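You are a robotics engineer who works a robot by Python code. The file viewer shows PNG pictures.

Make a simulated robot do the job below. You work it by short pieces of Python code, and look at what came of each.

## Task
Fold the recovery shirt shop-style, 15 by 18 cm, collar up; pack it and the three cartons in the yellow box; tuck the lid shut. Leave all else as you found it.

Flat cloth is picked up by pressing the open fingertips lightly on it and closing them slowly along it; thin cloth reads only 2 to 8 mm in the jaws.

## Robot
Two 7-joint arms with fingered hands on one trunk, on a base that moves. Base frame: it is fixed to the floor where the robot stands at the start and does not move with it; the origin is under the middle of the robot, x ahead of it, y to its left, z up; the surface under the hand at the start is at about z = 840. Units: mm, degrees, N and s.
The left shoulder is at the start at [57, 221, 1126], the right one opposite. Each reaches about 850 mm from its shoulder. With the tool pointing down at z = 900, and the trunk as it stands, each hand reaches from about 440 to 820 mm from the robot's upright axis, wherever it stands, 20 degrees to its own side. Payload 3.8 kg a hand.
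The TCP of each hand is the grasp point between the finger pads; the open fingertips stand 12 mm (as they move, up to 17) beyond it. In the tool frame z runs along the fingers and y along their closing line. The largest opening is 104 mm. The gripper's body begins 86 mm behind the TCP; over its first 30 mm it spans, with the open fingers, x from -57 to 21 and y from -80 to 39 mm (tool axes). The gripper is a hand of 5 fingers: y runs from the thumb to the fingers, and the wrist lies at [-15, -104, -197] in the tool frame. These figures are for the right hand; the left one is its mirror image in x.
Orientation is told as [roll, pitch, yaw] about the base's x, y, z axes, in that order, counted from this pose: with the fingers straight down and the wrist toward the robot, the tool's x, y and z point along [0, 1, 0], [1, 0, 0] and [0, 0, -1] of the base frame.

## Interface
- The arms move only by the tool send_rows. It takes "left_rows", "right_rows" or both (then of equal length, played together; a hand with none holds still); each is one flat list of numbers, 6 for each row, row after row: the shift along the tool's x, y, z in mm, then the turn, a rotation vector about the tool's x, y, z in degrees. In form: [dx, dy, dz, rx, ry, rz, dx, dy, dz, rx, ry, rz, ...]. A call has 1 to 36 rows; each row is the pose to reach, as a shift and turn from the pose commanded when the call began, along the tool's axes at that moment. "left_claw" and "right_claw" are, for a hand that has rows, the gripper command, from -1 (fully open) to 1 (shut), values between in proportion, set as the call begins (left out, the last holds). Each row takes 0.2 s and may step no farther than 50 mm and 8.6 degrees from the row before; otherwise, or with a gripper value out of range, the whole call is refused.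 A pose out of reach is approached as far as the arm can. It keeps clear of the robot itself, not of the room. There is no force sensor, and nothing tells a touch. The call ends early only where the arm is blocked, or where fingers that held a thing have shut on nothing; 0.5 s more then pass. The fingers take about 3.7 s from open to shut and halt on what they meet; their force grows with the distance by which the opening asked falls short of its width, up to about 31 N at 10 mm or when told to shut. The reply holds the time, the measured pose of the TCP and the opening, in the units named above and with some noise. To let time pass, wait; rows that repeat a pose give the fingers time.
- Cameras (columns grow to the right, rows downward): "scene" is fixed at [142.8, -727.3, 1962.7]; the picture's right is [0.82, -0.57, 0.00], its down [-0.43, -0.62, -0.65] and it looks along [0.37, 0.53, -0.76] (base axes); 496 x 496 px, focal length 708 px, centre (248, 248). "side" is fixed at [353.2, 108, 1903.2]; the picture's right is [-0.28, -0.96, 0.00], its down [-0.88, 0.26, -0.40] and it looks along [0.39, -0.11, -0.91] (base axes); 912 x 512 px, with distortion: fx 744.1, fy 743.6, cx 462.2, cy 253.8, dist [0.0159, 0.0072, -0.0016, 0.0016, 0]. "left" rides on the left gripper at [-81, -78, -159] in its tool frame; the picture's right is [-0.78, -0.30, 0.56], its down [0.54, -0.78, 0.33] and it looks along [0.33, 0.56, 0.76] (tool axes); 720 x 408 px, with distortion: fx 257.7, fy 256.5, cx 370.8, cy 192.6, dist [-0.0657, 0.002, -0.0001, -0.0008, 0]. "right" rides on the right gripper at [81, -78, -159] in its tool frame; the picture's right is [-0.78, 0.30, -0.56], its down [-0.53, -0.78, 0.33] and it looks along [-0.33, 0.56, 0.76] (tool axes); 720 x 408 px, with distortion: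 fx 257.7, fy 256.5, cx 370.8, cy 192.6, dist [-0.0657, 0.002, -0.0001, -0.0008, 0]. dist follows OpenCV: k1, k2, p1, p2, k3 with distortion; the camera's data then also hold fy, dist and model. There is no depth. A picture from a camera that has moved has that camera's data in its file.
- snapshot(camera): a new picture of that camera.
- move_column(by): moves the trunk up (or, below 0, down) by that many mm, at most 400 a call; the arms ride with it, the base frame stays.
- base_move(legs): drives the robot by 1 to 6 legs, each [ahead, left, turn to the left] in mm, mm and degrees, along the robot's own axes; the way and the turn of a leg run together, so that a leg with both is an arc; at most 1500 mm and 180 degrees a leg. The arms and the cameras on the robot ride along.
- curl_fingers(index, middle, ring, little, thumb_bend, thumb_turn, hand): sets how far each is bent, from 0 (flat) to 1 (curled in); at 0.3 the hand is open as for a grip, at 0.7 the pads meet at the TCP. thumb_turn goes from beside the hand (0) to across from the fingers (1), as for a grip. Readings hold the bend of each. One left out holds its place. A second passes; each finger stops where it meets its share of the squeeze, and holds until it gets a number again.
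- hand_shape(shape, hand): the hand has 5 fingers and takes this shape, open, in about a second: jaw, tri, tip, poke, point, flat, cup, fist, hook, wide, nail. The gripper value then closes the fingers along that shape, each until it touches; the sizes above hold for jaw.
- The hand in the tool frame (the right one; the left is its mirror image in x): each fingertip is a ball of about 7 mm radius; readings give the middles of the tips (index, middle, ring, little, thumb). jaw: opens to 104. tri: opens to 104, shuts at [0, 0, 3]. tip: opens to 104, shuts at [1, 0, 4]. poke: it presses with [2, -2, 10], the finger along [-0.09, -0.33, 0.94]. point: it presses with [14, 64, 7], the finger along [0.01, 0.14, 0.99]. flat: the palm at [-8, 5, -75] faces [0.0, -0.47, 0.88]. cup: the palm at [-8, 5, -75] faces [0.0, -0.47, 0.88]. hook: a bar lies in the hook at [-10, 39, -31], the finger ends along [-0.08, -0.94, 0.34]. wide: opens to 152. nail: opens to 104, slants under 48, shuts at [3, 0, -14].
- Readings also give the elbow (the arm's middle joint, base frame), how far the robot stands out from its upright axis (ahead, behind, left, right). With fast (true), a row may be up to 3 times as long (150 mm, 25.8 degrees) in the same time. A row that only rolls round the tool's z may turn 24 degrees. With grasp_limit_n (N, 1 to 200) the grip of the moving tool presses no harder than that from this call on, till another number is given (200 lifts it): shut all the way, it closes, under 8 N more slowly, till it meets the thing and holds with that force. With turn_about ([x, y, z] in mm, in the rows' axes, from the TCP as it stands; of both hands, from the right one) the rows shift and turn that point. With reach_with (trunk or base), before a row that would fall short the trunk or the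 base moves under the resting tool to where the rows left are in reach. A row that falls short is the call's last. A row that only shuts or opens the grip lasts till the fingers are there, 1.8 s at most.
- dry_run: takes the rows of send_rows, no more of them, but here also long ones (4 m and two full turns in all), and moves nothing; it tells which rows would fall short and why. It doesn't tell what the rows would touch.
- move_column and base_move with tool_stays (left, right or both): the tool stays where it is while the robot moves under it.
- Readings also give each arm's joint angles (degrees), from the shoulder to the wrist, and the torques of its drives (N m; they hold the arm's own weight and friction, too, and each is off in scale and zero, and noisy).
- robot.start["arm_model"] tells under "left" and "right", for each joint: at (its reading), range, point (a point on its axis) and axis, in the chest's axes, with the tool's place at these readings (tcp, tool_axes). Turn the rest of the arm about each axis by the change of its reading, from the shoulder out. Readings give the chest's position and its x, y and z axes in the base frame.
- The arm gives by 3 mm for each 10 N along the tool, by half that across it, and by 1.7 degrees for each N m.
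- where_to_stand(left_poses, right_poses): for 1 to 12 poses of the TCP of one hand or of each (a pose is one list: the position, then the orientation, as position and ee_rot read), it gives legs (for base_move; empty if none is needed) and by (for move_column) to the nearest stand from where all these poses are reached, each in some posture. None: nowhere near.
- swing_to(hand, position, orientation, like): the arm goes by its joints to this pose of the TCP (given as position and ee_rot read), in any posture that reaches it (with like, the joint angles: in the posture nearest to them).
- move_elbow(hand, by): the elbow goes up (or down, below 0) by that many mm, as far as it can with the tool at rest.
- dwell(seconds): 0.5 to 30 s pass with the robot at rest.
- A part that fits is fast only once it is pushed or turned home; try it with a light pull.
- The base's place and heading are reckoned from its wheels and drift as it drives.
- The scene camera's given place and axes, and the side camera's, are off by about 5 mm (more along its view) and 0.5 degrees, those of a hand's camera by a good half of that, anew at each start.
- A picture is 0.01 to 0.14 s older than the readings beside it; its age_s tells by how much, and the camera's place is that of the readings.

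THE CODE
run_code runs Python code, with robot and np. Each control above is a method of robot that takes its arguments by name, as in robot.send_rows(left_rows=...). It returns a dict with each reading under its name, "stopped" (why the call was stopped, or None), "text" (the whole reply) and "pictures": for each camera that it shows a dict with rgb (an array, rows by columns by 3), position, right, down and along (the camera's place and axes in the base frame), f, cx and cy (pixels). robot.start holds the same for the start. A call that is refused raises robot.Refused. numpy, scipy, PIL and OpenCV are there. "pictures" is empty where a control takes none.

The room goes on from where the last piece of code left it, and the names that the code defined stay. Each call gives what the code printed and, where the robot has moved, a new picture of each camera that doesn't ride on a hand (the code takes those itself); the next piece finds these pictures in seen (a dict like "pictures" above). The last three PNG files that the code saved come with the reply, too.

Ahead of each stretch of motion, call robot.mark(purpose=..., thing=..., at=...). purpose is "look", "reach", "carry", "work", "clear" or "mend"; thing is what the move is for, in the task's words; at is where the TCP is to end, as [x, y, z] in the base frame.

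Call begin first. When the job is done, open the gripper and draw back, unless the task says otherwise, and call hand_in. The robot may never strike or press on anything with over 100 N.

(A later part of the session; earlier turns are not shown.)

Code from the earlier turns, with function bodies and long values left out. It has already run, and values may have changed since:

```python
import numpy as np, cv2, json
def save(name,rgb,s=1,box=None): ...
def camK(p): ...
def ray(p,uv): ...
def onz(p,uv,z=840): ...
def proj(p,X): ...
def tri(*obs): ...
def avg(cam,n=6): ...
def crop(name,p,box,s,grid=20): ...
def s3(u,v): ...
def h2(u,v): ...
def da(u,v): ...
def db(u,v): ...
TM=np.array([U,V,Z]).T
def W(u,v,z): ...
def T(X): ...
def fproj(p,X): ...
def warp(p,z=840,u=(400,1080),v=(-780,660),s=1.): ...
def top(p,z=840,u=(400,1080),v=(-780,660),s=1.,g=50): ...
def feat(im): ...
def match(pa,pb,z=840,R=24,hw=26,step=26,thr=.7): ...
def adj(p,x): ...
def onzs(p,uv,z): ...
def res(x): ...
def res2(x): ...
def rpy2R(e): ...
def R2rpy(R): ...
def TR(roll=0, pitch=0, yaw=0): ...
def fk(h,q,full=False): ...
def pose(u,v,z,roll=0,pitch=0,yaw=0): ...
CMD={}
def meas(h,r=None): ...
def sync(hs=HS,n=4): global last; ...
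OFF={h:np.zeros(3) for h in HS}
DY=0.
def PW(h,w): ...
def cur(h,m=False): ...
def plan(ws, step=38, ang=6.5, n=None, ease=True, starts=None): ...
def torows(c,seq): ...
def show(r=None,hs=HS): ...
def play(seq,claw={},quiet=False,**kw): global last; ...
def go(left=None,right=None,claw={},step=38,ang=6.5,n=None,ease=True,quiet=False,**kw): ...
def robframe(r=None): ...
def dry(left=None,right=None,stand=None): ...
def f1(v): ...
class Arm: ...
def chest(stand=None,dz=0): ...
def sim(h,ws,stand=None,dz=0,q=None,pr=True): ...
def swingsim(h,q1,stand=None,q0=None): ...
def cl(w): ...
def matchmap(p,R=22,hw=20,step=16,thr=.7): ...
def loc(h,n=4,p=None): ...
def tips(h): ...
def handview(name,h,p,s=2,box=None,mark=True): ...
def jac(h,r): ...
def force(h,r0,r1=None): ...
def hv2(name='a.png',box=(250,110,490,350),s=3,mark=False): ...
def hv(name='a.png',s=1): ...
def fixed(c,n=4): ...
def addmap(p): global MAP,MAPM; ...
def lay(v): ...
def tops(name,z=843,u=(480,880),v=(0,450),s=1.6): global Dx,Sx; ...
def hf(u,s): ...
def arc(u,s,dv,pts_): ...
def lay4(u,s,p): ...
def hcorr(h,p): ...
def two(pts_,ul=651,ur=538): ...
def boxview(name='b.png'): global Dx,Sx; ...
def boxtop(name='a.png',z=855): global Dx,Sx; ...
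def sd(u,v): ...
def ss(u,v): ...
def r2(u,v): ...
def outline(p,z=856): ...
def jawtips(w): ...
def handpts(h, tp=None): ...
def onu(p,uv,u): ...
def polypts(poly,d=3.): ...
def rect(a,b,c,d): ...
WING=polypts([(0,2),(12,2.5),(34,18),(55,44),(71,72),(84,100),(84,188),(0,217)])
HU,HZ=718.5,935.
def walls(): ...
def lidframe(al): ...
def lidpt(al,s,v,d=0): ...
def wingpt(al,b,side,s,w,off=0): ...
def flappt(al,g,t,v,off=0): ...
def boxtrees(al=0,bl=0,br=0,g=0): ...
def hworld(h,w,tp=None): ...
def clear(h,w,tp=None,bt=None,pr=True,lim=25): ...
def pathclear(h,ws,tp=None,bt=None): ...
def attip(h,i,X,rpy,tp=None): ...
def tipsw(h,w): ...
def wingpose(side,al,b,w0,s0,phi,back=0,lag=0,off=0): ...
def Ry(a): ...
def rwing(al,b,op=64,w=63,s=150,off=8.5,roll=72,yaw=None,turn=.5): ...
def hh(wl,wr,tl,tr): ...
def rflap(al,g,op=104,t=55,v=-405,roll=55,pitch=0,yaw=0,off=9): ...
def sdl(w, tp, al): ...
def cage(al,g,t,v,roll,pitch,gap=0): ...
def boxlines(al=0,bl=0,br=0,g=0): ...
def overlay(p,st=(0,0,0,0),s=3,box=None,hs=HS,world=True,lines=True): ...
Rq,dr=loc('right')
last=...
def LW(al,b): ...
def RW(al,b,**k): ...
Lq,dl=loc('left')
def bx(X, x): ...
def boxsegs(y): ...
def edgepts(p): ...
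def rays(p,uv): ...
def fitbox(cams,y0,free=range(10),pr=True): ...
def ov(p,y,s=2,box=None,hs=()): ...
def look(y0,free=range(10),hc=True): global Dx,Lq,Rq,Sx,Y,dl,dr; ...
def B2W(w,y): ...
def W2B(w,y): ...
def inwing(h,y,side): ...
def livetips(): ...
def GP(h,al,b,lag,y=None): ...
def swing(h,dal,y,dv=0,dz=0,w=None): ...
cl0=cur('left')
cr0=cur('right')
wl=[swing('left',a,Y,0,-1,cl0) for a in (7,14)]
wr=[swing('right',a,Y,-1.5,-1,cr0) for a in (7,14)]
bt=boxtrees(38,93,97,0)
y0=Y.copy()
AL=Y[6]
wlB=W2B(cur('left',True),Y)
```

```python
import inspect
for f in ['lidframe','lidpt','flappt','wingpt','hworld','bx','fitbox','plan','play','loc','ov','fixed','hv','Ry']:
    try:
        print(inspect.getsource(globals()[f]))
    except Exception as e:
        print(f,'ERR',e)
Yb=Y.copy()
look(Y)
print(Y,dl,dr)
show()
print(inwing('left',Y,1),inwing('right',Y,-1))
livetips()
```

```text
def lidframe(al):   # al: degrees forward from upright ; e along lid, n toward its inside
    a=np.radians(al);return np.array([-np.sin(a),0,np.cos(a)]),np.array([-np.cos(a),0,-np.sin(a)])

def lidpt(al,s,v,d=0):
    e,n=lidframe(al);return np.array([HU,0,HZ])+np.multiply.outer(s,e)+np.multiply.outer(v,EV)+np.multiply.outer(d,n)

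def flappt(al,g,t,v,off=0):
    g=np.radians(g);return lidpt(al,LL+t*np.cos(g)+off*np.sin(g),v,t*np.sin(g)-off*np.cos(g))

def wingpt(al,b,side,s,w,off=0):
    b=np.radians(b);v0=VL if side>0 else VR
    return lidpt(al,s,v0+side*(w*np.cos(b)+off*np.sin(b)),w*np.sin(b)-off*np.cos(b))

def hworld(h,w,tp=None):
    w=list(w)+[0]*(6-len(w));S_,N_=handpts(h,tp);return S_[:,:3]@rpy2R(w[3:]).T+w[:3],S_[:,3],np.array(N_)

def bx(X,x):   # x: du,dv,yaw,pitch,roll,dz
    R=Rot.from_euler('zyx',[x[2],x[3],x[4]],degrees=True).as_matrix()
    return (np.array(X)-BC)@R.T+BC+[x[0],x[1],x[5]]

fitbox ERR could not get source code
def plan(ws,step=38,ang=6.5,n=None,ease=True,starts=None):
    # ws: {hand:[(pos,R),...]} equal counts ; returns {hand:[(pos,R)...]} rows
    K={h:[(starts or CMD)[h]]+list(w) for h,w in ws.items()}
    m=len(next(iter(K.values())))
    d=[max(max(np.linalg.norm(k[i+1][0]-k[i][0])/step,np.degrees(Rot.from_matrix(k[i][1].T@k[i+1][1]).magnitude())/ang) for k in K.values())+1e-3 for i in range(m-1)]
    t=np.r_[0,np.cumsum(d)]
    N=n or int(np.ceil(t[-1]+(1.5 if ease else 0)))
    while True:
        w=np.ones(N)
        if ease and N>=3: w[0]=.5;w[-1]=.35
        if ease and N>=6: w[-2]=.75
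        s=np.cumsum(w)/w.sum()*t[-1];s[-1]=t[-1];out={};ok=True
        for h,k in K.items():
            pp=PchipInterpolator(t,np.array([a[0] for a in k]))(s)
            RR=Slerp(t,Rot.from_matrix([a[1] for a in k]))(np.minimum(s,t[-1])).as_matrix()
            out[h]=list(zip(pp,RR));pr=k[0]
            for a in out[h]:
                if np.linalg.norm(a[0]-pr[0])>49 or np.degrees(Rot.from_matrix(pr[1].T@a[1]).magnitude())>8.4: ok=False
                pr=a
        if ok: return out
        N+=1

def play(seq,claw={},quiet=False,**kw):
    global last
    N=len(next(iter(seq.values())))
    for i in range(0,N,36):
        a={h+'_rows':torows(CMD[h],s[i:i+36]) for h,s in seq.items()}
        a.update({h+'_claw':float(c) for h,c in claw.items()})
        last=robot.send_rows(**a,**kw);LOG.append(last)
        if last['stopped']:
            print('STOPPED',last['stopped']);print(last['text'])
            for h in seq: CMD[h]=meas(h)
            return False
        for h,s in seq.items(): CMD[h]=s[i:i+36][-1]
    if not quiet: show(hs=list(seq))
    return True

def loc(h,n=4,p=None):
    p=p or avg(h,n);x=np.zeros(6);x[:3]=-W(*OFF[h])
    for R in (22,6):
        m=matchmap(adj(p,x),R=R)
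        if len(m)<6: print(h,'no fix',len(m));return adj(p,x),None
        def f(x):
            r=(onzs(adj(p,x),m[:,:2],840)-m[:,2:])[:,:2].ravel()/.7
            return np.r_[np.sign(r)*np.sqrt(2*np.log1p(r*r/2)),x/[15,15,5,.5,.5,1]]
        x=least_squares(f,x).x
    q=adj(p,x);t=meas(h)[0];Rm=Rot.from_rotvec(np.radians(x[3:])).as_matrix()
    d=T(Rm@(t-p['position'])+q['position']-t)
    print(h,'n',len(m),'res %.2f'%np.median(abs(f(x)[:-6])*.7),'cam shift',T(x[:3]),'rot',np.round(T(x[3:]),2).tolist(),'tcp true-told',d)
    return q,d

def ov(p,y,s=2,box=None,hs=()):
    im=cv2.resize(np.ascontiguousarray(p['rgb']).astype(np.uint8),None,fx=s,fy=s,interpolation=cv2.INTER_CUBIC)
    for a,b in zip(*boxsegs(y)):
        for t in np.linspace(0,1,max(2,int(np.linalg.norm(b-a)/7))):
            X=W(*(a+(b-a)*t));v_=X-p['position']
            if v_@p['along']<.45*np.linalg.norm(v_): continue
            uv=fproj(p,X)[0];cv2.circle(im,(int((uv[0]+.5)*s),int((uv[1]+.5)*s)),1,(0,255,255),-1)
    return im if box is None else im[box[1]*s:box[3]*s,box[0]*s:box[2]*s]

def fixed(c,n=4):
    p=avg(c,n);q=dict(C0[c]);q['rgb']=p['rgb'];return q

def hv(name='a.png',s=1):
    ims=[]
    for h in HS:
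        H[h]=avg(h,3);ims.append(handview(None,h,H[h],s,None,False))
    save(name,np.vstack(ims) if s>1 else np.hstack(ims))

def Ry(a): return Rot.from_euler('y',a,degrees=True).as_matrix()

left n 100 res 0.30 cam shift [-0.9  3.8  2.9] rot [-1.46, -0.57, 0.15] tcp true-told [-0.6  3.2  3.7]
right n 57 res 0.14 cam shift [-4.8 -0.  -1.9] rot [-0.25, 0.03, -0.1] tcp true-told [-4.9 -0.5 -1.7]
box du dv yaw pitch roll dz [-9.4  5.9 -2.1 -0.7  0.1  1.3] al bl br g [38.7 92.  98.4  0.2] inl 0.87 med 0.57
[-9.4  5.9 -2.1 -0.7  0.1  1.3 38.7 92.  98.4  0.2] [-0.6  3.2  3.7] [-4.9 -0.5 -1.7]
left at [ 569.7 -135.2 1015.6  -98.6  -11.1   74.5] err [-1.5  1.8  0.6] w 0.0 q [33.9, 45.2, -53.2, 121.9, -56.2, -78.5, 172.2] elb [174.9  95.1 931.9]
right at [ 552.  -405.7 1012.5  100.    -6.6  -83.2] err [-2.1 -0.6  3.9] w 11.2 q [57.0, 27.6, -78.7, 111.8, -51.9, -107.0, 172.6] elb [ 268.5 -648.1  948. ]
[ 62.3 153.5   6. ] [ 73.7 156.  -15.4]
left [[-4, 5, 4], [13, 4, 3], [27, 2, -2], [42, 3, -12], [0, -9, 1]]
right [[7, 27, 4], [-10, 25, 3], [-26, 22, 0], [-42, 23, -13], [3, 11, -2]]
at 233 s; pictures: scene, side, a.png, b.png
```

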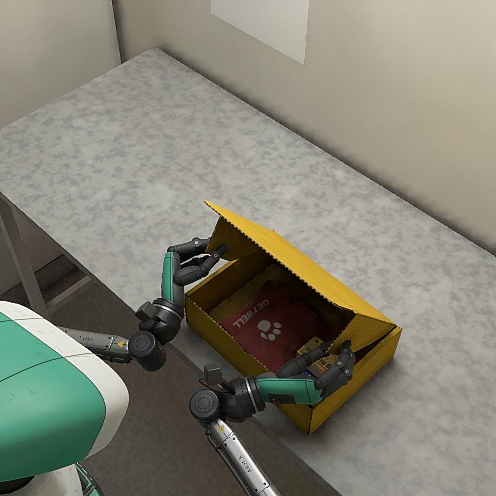

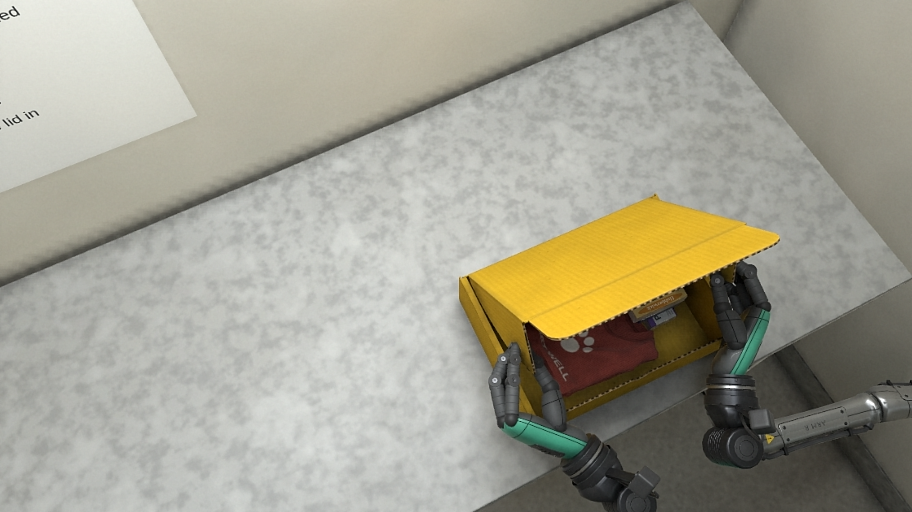

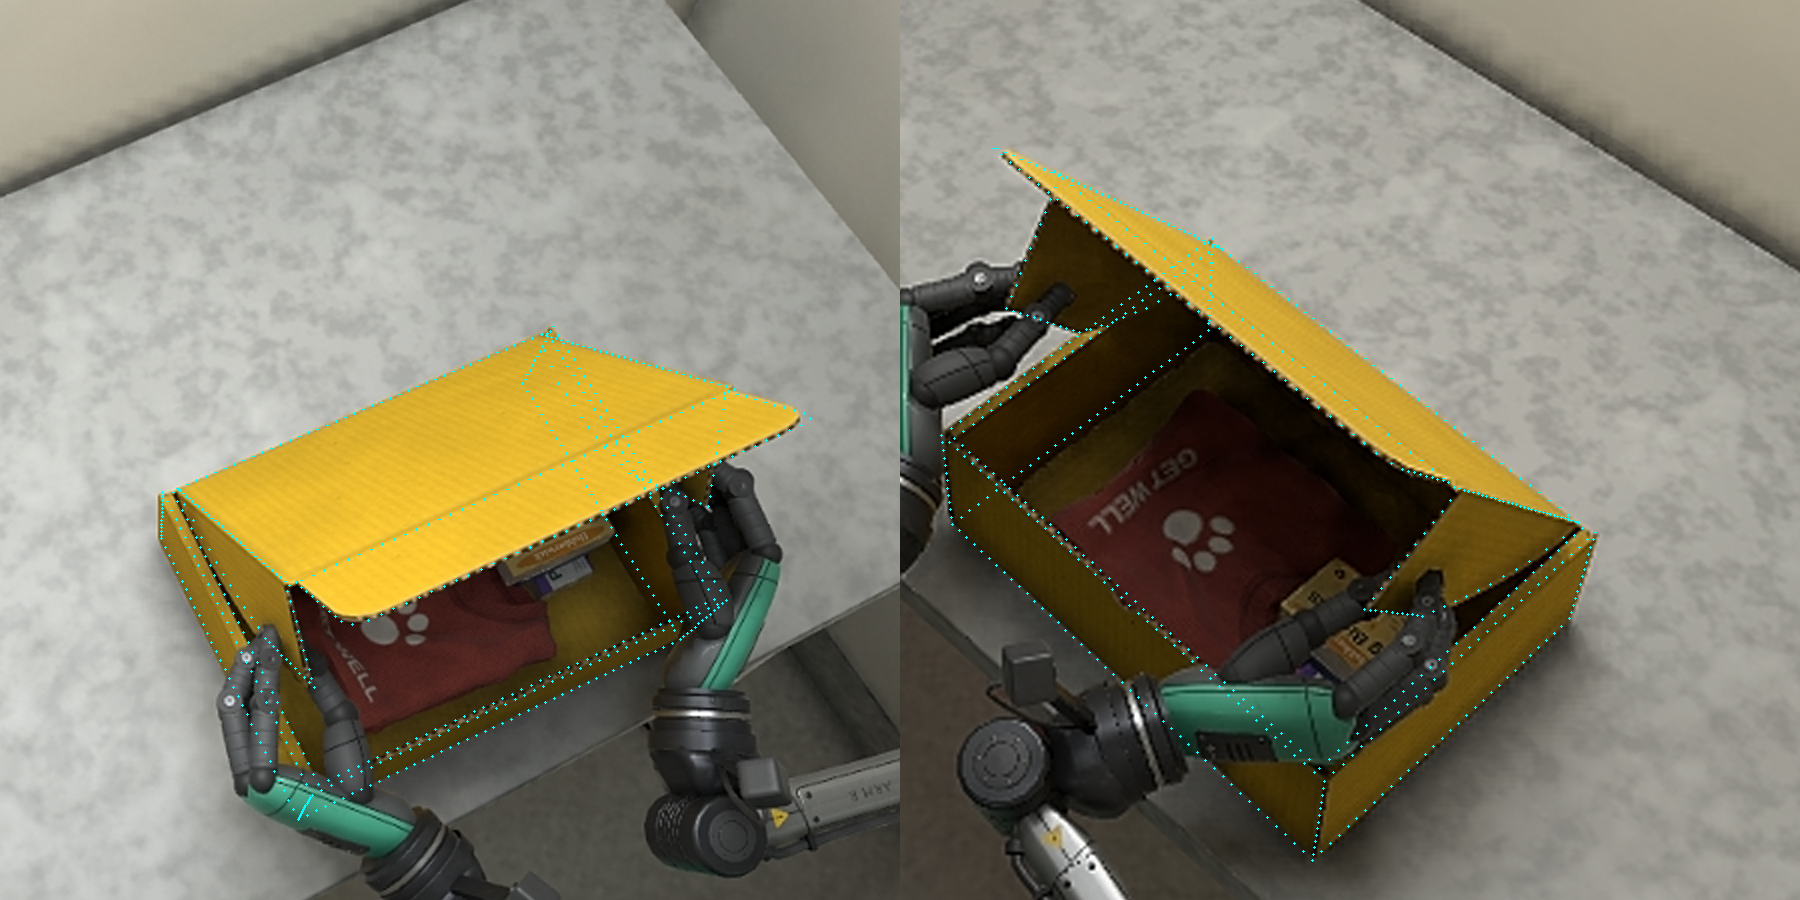

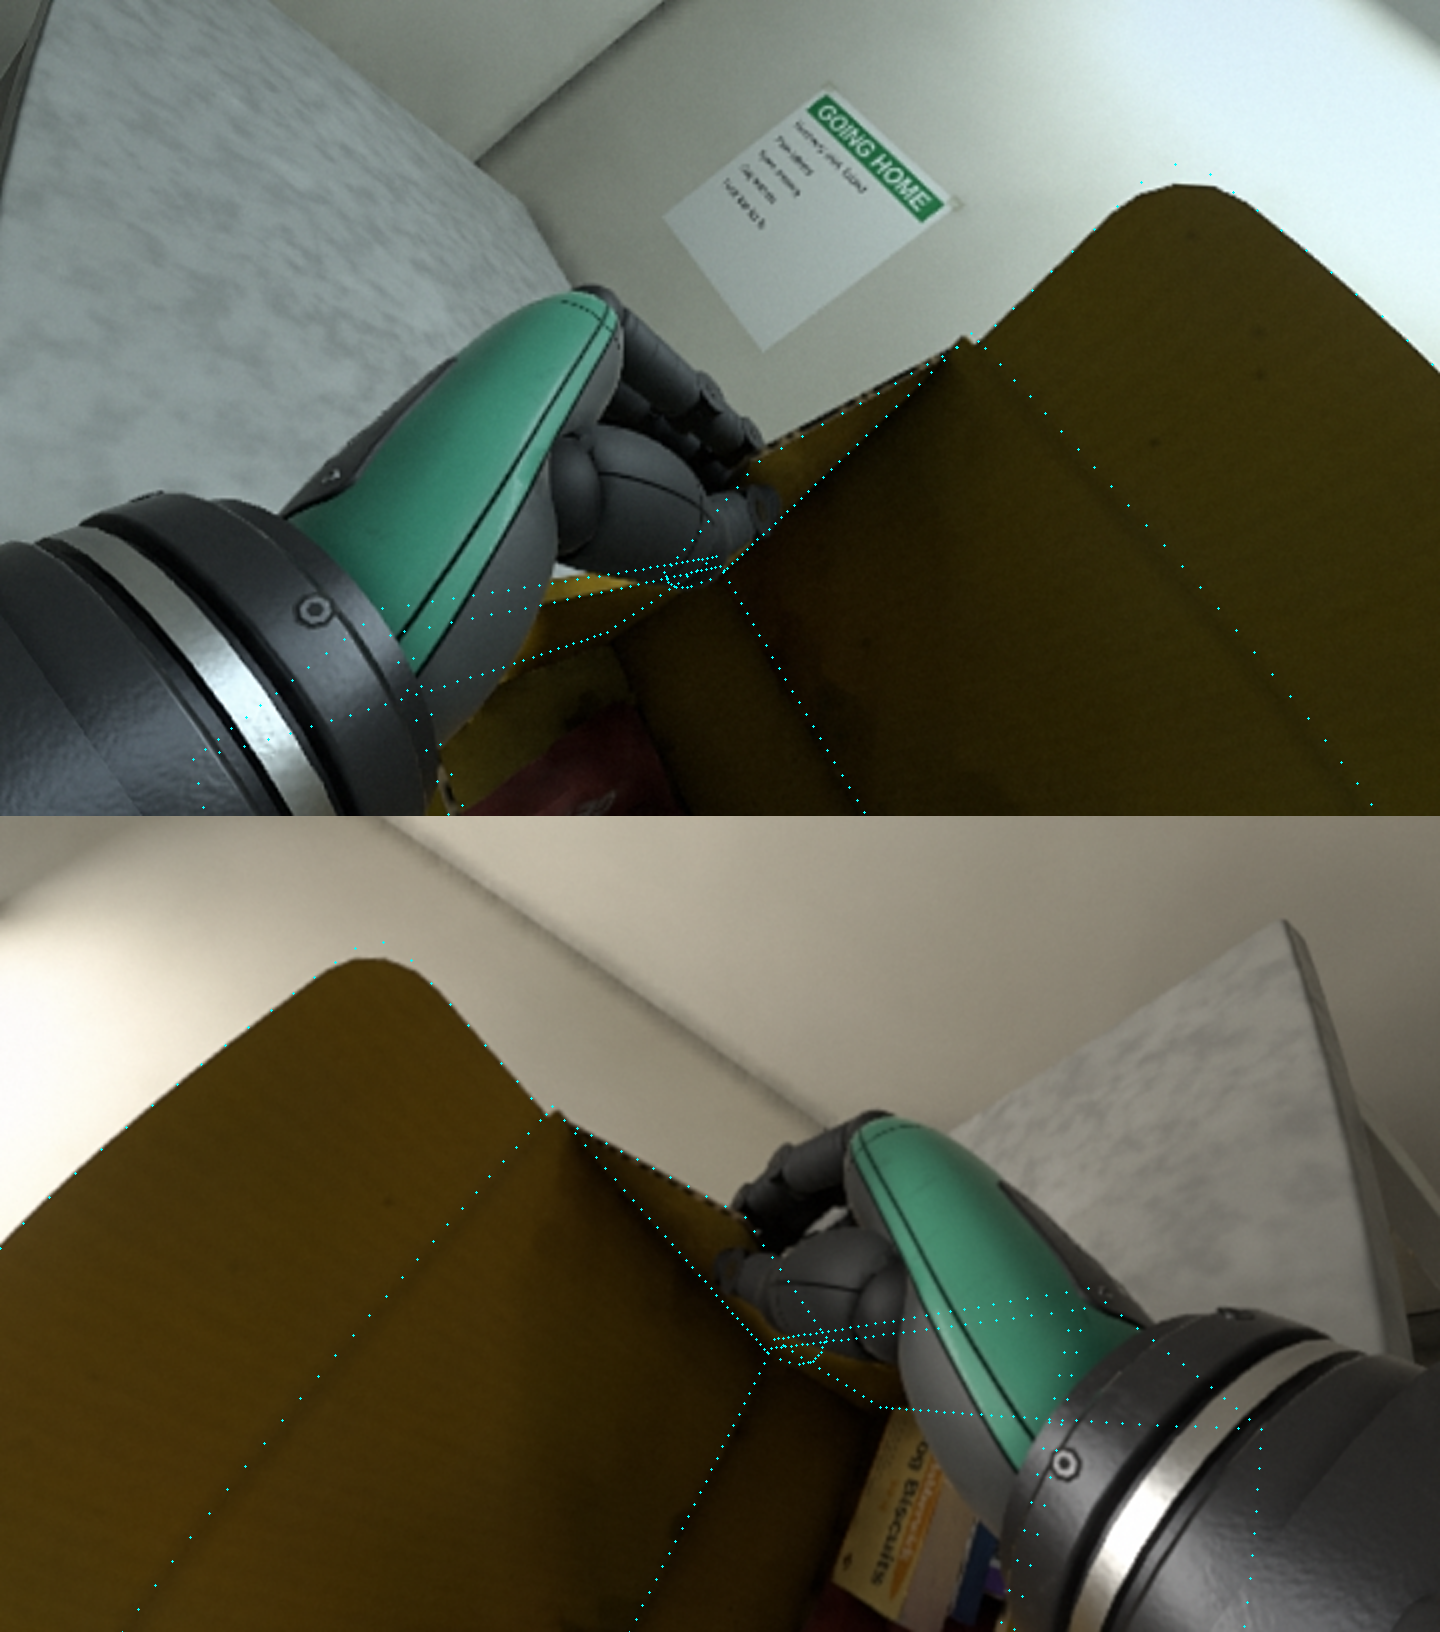

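```python
OFF['left']=-dl;OFF['right']=-dr
AL=Y[6]
w0=W2B(cur('right'),Y);wl0=W2B(cur('left',True),Y)
print(np.round(w0,1),np.round(wl0,1))
for g in (0,60,90,105,112,120):
    clear('left',wl0,np.array(last['left_fingertips']),boxtrees(AL,Y[7],Y[8],g),lim=60)
bt=boxtrees(AL,Y[7],92,0)
tp=jawtips(104)
F=[rflap(AL,g,t=t,pitch=pi,roll=35,v=-300) for g,t,pi in ((0,62,8),(25,62,8),(50,60,5),(75,57,0),(95,53,-4),(112,48,-6))]
print(np.round(F,1))
print('wing corner',[np.round(wingpt(AL,92,-1,np.array(float(s)),np.array(float(w)))) for s,w in ((224,0),(175,80))], WING.max(0), WING[WING[:,0]>WING[:,0].max()-2].max(0))
print('flap',np.round(flappt(AL,0,np.array([0,77.]),np.array([-440,-440.]))))
clear('right',w0,tp,bt)
```

```text
[ 567.9 -412.3 1008.6   99.5   -6.6  -80.9] [ 573.9 -141.9 1015.3  -98.6  -11.1   76.6]
[ 574 -142 1015  -99  -11   77] {'walls': (11.6, 'palm'), 'lid': (41.1, 'f2'), 'wingL': (-6.2, 'thumb'), 'flap': (50.8, 'f3')}
[ 574 -142 1015  -99  -11   77] {'walls': (11.6, 'palm'), 'lid': (41.1, 'f2'), 'wingL': (-6.2, 'thumb'), 'flap': (42.0, 'f3')}
[ 574 -142 1015  -99  -11   77] {'walls': (11.6, 'palm'), 'lid': (41.1, 'f2'), 'wingL': (-6.2, 'thumb'), 'flap': (20.0, 'f3')}
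[ 574 -142 1015  -99  -11   77] {'walls': (11.6, 'palm'), 'lid': (41.1, 'f2'), 'wingL': (-6.2, 'thumb'), 'flap': (6.5, 'f3')}
[ 574 -142 1015  -99  -11   77] {'walls': (11.6, 'palm'), 'lid': (41.1, 'f2'), 'wingL': (-6.2, 'thumb'), 'flap': (1.1, 'f3')}
[ 574 -142 1015  -99  -11   77] {'walls': (11.6, 'palm'), 'lid': (41.1, 'f2'), 'wingL': (-6.2, 'thumb'), 'flap': (-0.9, 'f3')}
[[ 605.8 -301.7 1158.2   35.     8.     0. ]
 [ 586.  -301.7 1139.7   35.     8.     0. ]
 [ 578.  -301.7 1117.7   35.     5.     0. ]
 [ 582.  -301.7 1097.9   35.     0.     0. ]
 [ 593.  -301.7 1086.6   35.    -4.     0. ]
 [ 605.9 -301.7 1081.3   35.    -6.     0. ]]
wing corner [array([ 578., -439., 1110.]), array([ 547., -436., 1021.])] [ 84. 217.] [ 84.  188.6]
flap [[ 578. -440. 1110.]
 [ 530. -440. 1170.]]
[ 568 -412 1009  100   -7  -81] {'walls': (4.9, 'palm'), 'wingR': (21.3, 'f0')}
at 233 s; pictures: none, as the robot has not moved
```

```python
print(last['left_fingertips'],last['right_fingertips'])
for g in (0,60,90,105,112,120):
    clear('left',wl0,None,boxtrees(AL,Y[7],Y[8],g),lim=60)
```

```text
[[-3.7, 4.6, 4.3], [13.3, 3.4, 3.4], [28.7, 0.2, -0.3], [43.2, 1.9, -11.8], [0.7, -8.7, 2.3]] [[6.0, 27.1, 4.1], [-10.8, 24.8, 3.6], [-27.1, 21.9, -0.1], [-43.1, 23.7, -11.6], [2.3, 11.9, -1.3]]
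[ 574 -142 1015  -99  -11   77] {'walls': (11.6, 'palm'), 'lid': (47.8, 'f0'), 'wingL': (-6.3, 'thumb')}
[ 574 -142 1015  -99  -11   77] {'walls': (11.6, 'palm'), 'lid': (47.8, 'f0'), 'wingL': (-6.3, 'thumb')}
[ 574 -142 1015  -99  -11   77] {'walls': (11.6, 'palm'), 'lid': (47.8, 'f0'), 'wingL': (-6.3, 'thumb'), 'flap': (43.9, 'thumb')}
[ 574 -142 1015  -99  -11   77] {'walls': (11.6, 'palm'), 'lid': (47.8, 'f0'), 'wingL': (-6.3, 'thumb'), 'flap': (29.6, 'thumb')}
[ 574 -142 1015  -99  -11   77] {'walls': (11.6, 'palm'), 'lid': (47.8, 'f0'), 'wingL': (-6.3, 'thumb'), 'flap': (25.3, 'thumb')}
[ 574 -142 1015  -99  -11   77] {'walls': (11.6, 'palm'), 'lid': (47.8, 'f0'), 'wingL': (-6.3, 'thumb'), 'flap': (21.8, 'thumb')}
at 233 s; pictures: none, as the robot has not moved
```

```python
Fa=rflap(AL,0,t=62,pitch=8,roll=35,v=-300,off=17)
print(np.round(Fa))
A_=[[530,-416,1030,97,-6,-79],[515,-470,1085,85,-3,-64],[560,-490,1170,62,3,-38],[598,-400,1200,42,7,-12],Fa]
B_=[[525,-412,1030,97,-6,-79],[478,-405,1100,85,-3,-66],[480,-380,1195,65,3,-42],[555,-325,1215,42,7,-12],Fa]
def boxpath(h,start,ws,tp,bt,step=10):
    st={h:PW(h,start)}
    seq=plan({h:[PW(h,w) for w in ws]},step=step,ang=4,ease=False,starts=st)[h];best={};out=[]
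    for i,(p,R) in enumerate(seq):
        e=R2rpy(TM.T@R);e[2]-=DY;w=np.r_[T(p)-OFF[h],e];out.append(w)
        t=tp(i,len(seq)) if callable(tp) else tp
        for k,v in clear(h,w,t,bt,False).items():
            if k not in best or v[0]<best[k][0]: best[k]=v+(i,np.round(w[:3]).astype(int).tolist(),)
    print(h,len(seq),{k:v for k,v in best.items() if v[0]<35});return out
for P_ in (A_,B_):
    o=boxpath('right',w0,P_,jawtips(104),bt)
    o=boxpath('right',w0,P_,jawtips(60),bt)
    sim('right',[B2W(w,Y) for w in P_+F])
    print(dry(right=[B2W(w,Y) for w in P_+F])[:400])
```

```text
[ 612. -302. 1163.   35.    8.    0.]
right 43 {'walls': (11.6, 'palm', 0, [557, -411, 1013]), 'wingR': (22.3, 'f0', 0, [557, -411, 1013]), 'flap': (8.0, 'thumb', 42, [612, -302, 1163])}
right 43 {'walls': (11.6, 'palm', 0, [557, -411, 1013]), 'wingR': (1.7, 'f0', 0, [557, -411, 1013]), 'flap': (21.5, 'thumb', 19, [551, -488, 1157])}
[ 516 -407 1030   97   -6  -81] e0 m22(j4) [ 12   5 -41 122 -82 -70 149] elb [ 101 -543  836] wr [ 314 -338  982]
[ 499 -461 1085   85   -3  -66] e23 m0(j4) [ 10   5 -24 144 -41 -67 111] elb [  92 -553  836] wr [ 289 -442 1076]
[ 543 -482 1170   62    3  -40] e0 m15(j4) [ 58  46 -17 129  43 -87 108] elb [ 238 -743 1012] wr [ 355 -556 1256]
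[ 585 -394 1200   42    7  -14] e0 m32(j6) [ 99  39 -51  94  75 -83  81] elb [ 303 -706 1144] wr [ 470 -511 1350]
[ 602 -296 1163   35    8   -2] e0 m34(j6) [102  23 -59  80  76 -81  70] elb [ 339 -631 1157] wr [ 521 -418 1331]
[ 596 -296 1158   35    8   -2] e0 m35(j6) [102  25 -59  82  76 -80  71] elb [ 338 -637 1155] wr [ 514 -418 1326]
[ 576 -295 1140   35    8   -2] e0 m36(j6) [100  28 -60  89  75 -79  75] elb [ 333 -652 1143] wr [ 494 -417 1307]
[ 568 -295 1118   35    5   -2] e0 m38(j6) [ 95  30 -59  96  70 -77  77] elb [ 328 -664 1124] wr [ 478 -416 1281]
[ 572 -295 1098   35    0   -2] e0 m40(j6) [ 90  31 -57 101  63 -75  77] elb [ 324 -669 1098] wr [ 468 -416 1252]
[ 583 -295 1087   35   -4   -2] e0 m42(j6) [ 85  31 -55 102  56 -73  75] elb [ 322 -666 1077] wr [ 469 -416 1234]
[ 596 -296 1081   35   -6   -2] e0 m43(j6) [ 82  29 -53 101  53 -72  73] elb [ 322 -659 1064] wr [ 477 -416 1224]
right hand would fall short: row 2, 3, 4 (row 2: joint 4 at its end (1 is at the shoulder); short by 10.0 mm and 2.0 degrees; another posture of the arm reaches the last pose; with reach_with the robot looks for a place from which the rows are in reach)
right fingertips at the last pose, as now bent (base frame): [[669.0, -171.0, 1087.0], [670.0, -185.0, 1077.0], [670.0, -200.0, 1071.0], [674.0, -
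right 41 {'walls': (10.5, 'palm', 0, [558, -413, 1012]), 'wingR': (23.4, 'f0', 0, [558, -413, 1012]), 'flap': (-2.3, 'f2', 24, [486, -371, 1201])}
right 41 {'walls': (10.5, 'palm', 0, [558, -413, 1012]), 'wingR': (2.7, 'f0', 0, [558, -413, 1012]), 'flap': (2.9, 'f3', 27, [509, -353, 1209])}
[ 511 -403 1030   97   -6  -81] e0 m21(j4) [ 12   5 -42 123 -83 -71 149] elb [ 100 -543  836] wr [ 309 -334  982]
[ 465 -394 1100   85   -3  -68] e1 m0(j4) [ 14   0 -43 144 -59 -78 114] elb [ 109 -518  838] wr [ 247 -371 1098]
[ 467 -370 1195   65    3  -44] e29 m0(j6) [  57   -3  -23  139   -5 -115   92] elb [ 297 -510  953] wr [ 271 -432 1272]
[ 544 -317 1215   42    7  -14] e0 m29(j6) [104  32 -55  99  72 -86  94] elb [ 321 -672 1165] wr [ 430 -434 1365]
[ 602 -296 1163   35    8   -2] e0 m35(j6) [102  23 -59  80  76 -80  70] elb [ 339 -631 1158] wr [ 521 -418 1331]
[ 596 -296 1158   35    8   -2] e0 m35(j6) [102  25 -59  82  76 -80  71] elb [ 338 -637 1155] wr [ 514 -418 1326]
[ 576 -295 1140   35    8   -2] e0 m36(j6) [100  28 -60  89  75 -79  75] elb [ 333 -652 1143] wr [ 494 -417 1307]
[ 568 -295 1118   35    5   -2] e0 m38(j6) [ 95  30 -59  96  70 -77  77] elb [ 328 -664 1124] wr [ 478 -416 1281]
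[ 572 -295 1098   35    0   -2] e0 m40(j6) [ 90  31 -57 101  63 -75  77] elb [ 324 -669 1098] wr [ 468 -416 1252]
[ 583 -295 1087   35   -4   -2] e0 m42(j6) [ 85  31 -55 102  56 -73  75] elb [ 322 -666 1077] wr [ 469 -416 1234]
[ 596 -296 1081   35   -6   -2] e0 m43(j6) [ 82  29 -53 101  53 -72  73] elb [ 322 -659 1064] wr [ 477 -416 1224]
right hand would fall short: row 3, 4 (row 3: joint 4 at its end (1 is at the shoulder); short by 98.0 mm and 32.0 degrees; another posture of the arm reaches the last pose; with reach_with the robot looks for a place from which the rows are in reach)
right fingertips at the last pose, as now bent (base frame): [[669.0, -171.0, 1087.0], [670.0, -185.0, 1077.0], [670.0, -200.0, 1071.0], [674.0, -22
at 233 s; pictures: scene, side
```

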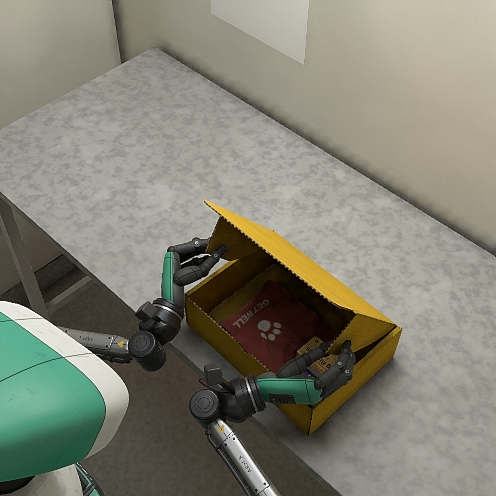

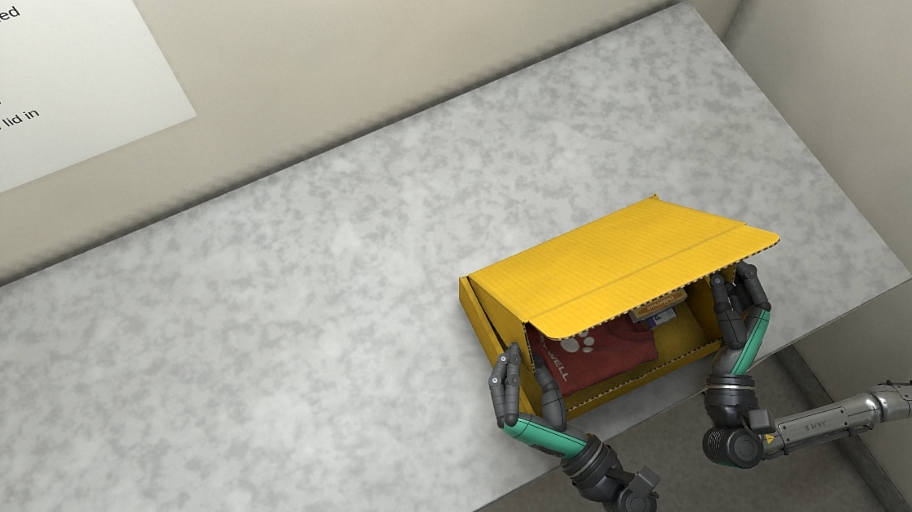

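```python
def dryseq(seq):
    a={h+'_rows':torows(CMD[h],s[:36]) for h,s in seq.items()}
    t=robot.dry_run(**a)['text'];return ' | '.join(l[:300] for l in t.split('\n') if 'fingertips' not in l)[:700]
for P_ in ([[533,-420,1024,96,-6,-77],[530,-478,1050,85,-3,-60],[572,-498,1130,64,2,-38],[604,-430,1192,44,7,-14],[612,-340,1180,36,8,-2],Fa],
           [[535,-422,1022,94,-6,-74],[538,-470,1045,80,-3,-52],[582,-488,1120,60,2,-30],[610,-430,1188,42,7,-10],[613,-340,1180,36,8,-2],Fa]):
    o=boxpath('right',w0,P_,jawtips(104),bt)
    o=boxpath('right',w0,P_,lambda i,n:jawtips(min(104,65+i*4)),bt)
    sim('right',[B2W(w,Y) for w in P_])
    seq=plan({'right':[PW('right',B2W(w,Y)) for w in P_]});print(len(seq['right']),dryseq(seq))
```

```text
right 43 {'walls': (11.8, 'palm', 0, [556, -412, 1012]), 'wingR': (23.2, 'f0', 0, [556, -412, 1012]), 'flap': (8.0, 'thumb', 42, [612, -302, 1163])}
right 43 {'walls': (11.8, 'palm', 0, [556, -412, 1012]), 'wingR': (4.8, 'f0', 0, [556, -412, 1012]), 'flap': (8.0, 'thumb', 42, [612, -302, 1163])}
[ 519 -411 1024   96   -6  -79] e0 m20(j4) [ 11   5 -39 124 -80 -67 149] elb [  92 -545  835] wr [ 314 -350  979]
[ 514 -469 1050   85   -3  -62] e0 m1(j4) [  4   6 -17 143 -33 -55 111] elb [  62 -560  835] wr [ 295 -469 1048]
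[ 555 -491 1130   64    2  -40] e0 m13(j4) [ 44  39  -9 131  35 -82 101] elb [ 217 -720  957] wr [ 364 -565 1208]
[ 590 -424 1192   44    7  -16] e0 m32(j6) [ 94  43 -46  97  74 -83  81] elb [ 292 -721 1125] wr [ 469 -541 1337]
[ 601 -334 1180   36    8   -4] e0 m33(j6) [103  28 -57  82  78 -82  70] elb [ 329 -656 1161] wr [ 514 -456 1345]
[ 602 -296 1163   35    8   -2] e0 m35(j6) [103  24 -59  80  76 -80  70] elb [ 339 -632 1158] wr [ 521 -418 1331]
19 right hand would fall short: row 6 (row 6: joint 4 at its end (1 is at the shoulder); short by 18.0 mm and 6.0 degrees; another posture of the arm reaches the last pose; with reach_with the robot looks for a place from which the rows are in reach)
right 42 {'walls': (12.3, 'palm', 0, [556, -413, 1012]), 'wingR': (24.6, 'f0', 0, [556, -413, 1012]), 'flap': (6.4, 'thumb', 23, [598, -468, 1164])}
right 42 {'walls': (12.3, 'palm', 0, [556, -413, 1012]), 'wingR': (5.8, 'f0', 0, [556, -413, 1012]), 'flap': (6.4, 'thumb', 23, [598, -468, 1164])}
[ 521 -414 1022   94   -6  -76] e0 m18(j4) [  8   5 -37 126 -76 -62 145] elb [  82 -545  835] wr [ 312 -362  984]
[ 522 -462 1045   80   -3  -54] e0 m1(j4) [  7  11 -13 143 -16 -58 102] elb [  82 -586  839] wr [ 306 -491 1061]
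[ 566 -481 1120   60    2  -32] e0 m19(j4) [ 48  44 -13 125  46 -77  95] elb [ 218 -738  980] wr [ 390 -578 1211]
[ 596 -424 1188   42    7  -12] e0 m33(j6) [ 95  41 -47  92  76 -82  74] elb [ 296 -715 1129] wr [ 485 -545 1338]
[ 602 -334 1180   36    8   -4] e0 m33(j6) [103  28 -57  81  78 -82  69] elb [ 330 -655 1161] wr [ 515 -456 1345]
[ 602 -296 1163   35    8   -2] e0 m35(j6) [103  24 -59  80  76 -80  70] elb [ 339 -632 1158] wr [ 521 -418 1331]
20 every row is in reach
at 233 s; pictures: scene, side
```

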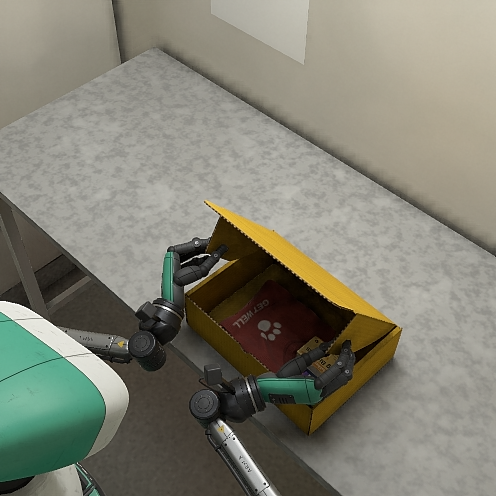

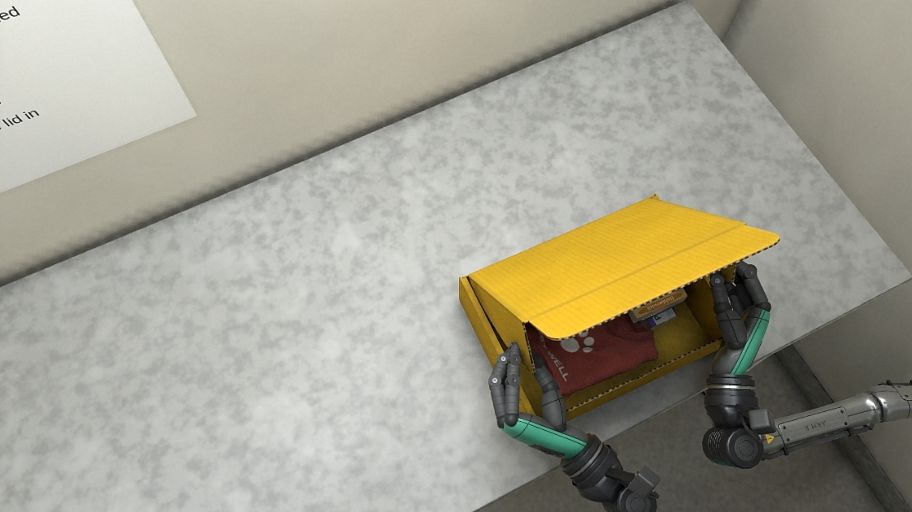

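```python
wr=cur('right')
w1=list(w0+[-4,-8,4,0,0,0])
robot.mark(purpose='clear',thing='right wing of the lid',at=list(map(float,W(*B2W(w1,Y)[:3]))))
r0=last
go(right=[B2W(w1,Y)],claw={'right':-1},n=4,ease=False,grasp_limit_n=200)
look(Y);livetips();print(Y)
```

```text
Traceback (most recent call last):
  File "code128", line 3, in <module>
    robot.mark(purpose='clear',thing='right wing of the lid',at=list(map(float,W(*B2W(w1,Y)[:3]))))
                                                                                  ~~~^^^^^^
  File "code113", line 2, in B2W
    y=np.r_[y[:3],0,0,0];R=Rot.from_euler('z',y[2],degrees=True).as_matrix()@rpy2R(w[3:]);return list(bx(w[:3],y))+list(R2rpy(R))
                                                                             ~~~~~^^^^^^^
  File "code5", line 6, in rpy2R
    def rpy2R(e): return Rot.from_euler('xyz',e,degrees=True).as_matrix()@R0
                         ~~~~~~~~~~~~~~^^^^^^^^^^^^^^^^^^^^^^
ValueError: Expected `angles` to be at most 2-dimensional with width equal to number of axes specified, got (9,) for shape
at 233 s; pictures: none, as the robot has not moved
```

```python
w1=list(np.array(w0)+[-4,-8,4,0,0,0])
robot.mark(purpose='clear',thing='right wing of the lid',at=list(map(float,W(*B2W(w1,Y)[:3]))))
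r0=last
go(right=[B2W(w1,Y)],claw={'right':-1},n=4,ease=False,grasp_limit_n=200)
look(Y);livetips();print(Y)
```

```text
right at [ 549.2 -413.6 1013.9   99.5   -6.6  -82.8] err [-0.7 -0.7  1.4] w 97.9 q [50.4, 28.1, -72.0, 114.1, -56.0, -102.5, 168.9] elb [ 247.5 -651.3  928. ]
left n 103 res 0.29 cam shift [-1.4  3.7  2.2] rot [-1.51, -0.63, 0.13] tcp true-told [-1.   3.1  3.3]
right n 52 res 0.15 cam shift [-5.3  0.  -2.2] rot [-0.28, -0.07, -0.03] tcp true-told [-5.3 -0.3 -1.7]
box du dv yaw pitch roll dz [-11.8  -1.3  -2.3  -0.4  -0.2   1.4] al bl br g [38.1 88.1 87.7  0.6] inl 0.85 med 0.56
left [[-8, 4, 3], [10, 3, 3], [27, 1, -1], [42, 3, -12], [-1, -9, 2]]
right [[7, 59, 2], [-10, 59, 4], [-27, 59, -1], [-42, 57, -19], [1, -61, 0]]
[-11.8  -1.3  -2.3  -0.4  -0.2   1.4  38.1  88.1  87.7   0.6]
at 248 s; pictures: scene, side, a.png, b.png
```

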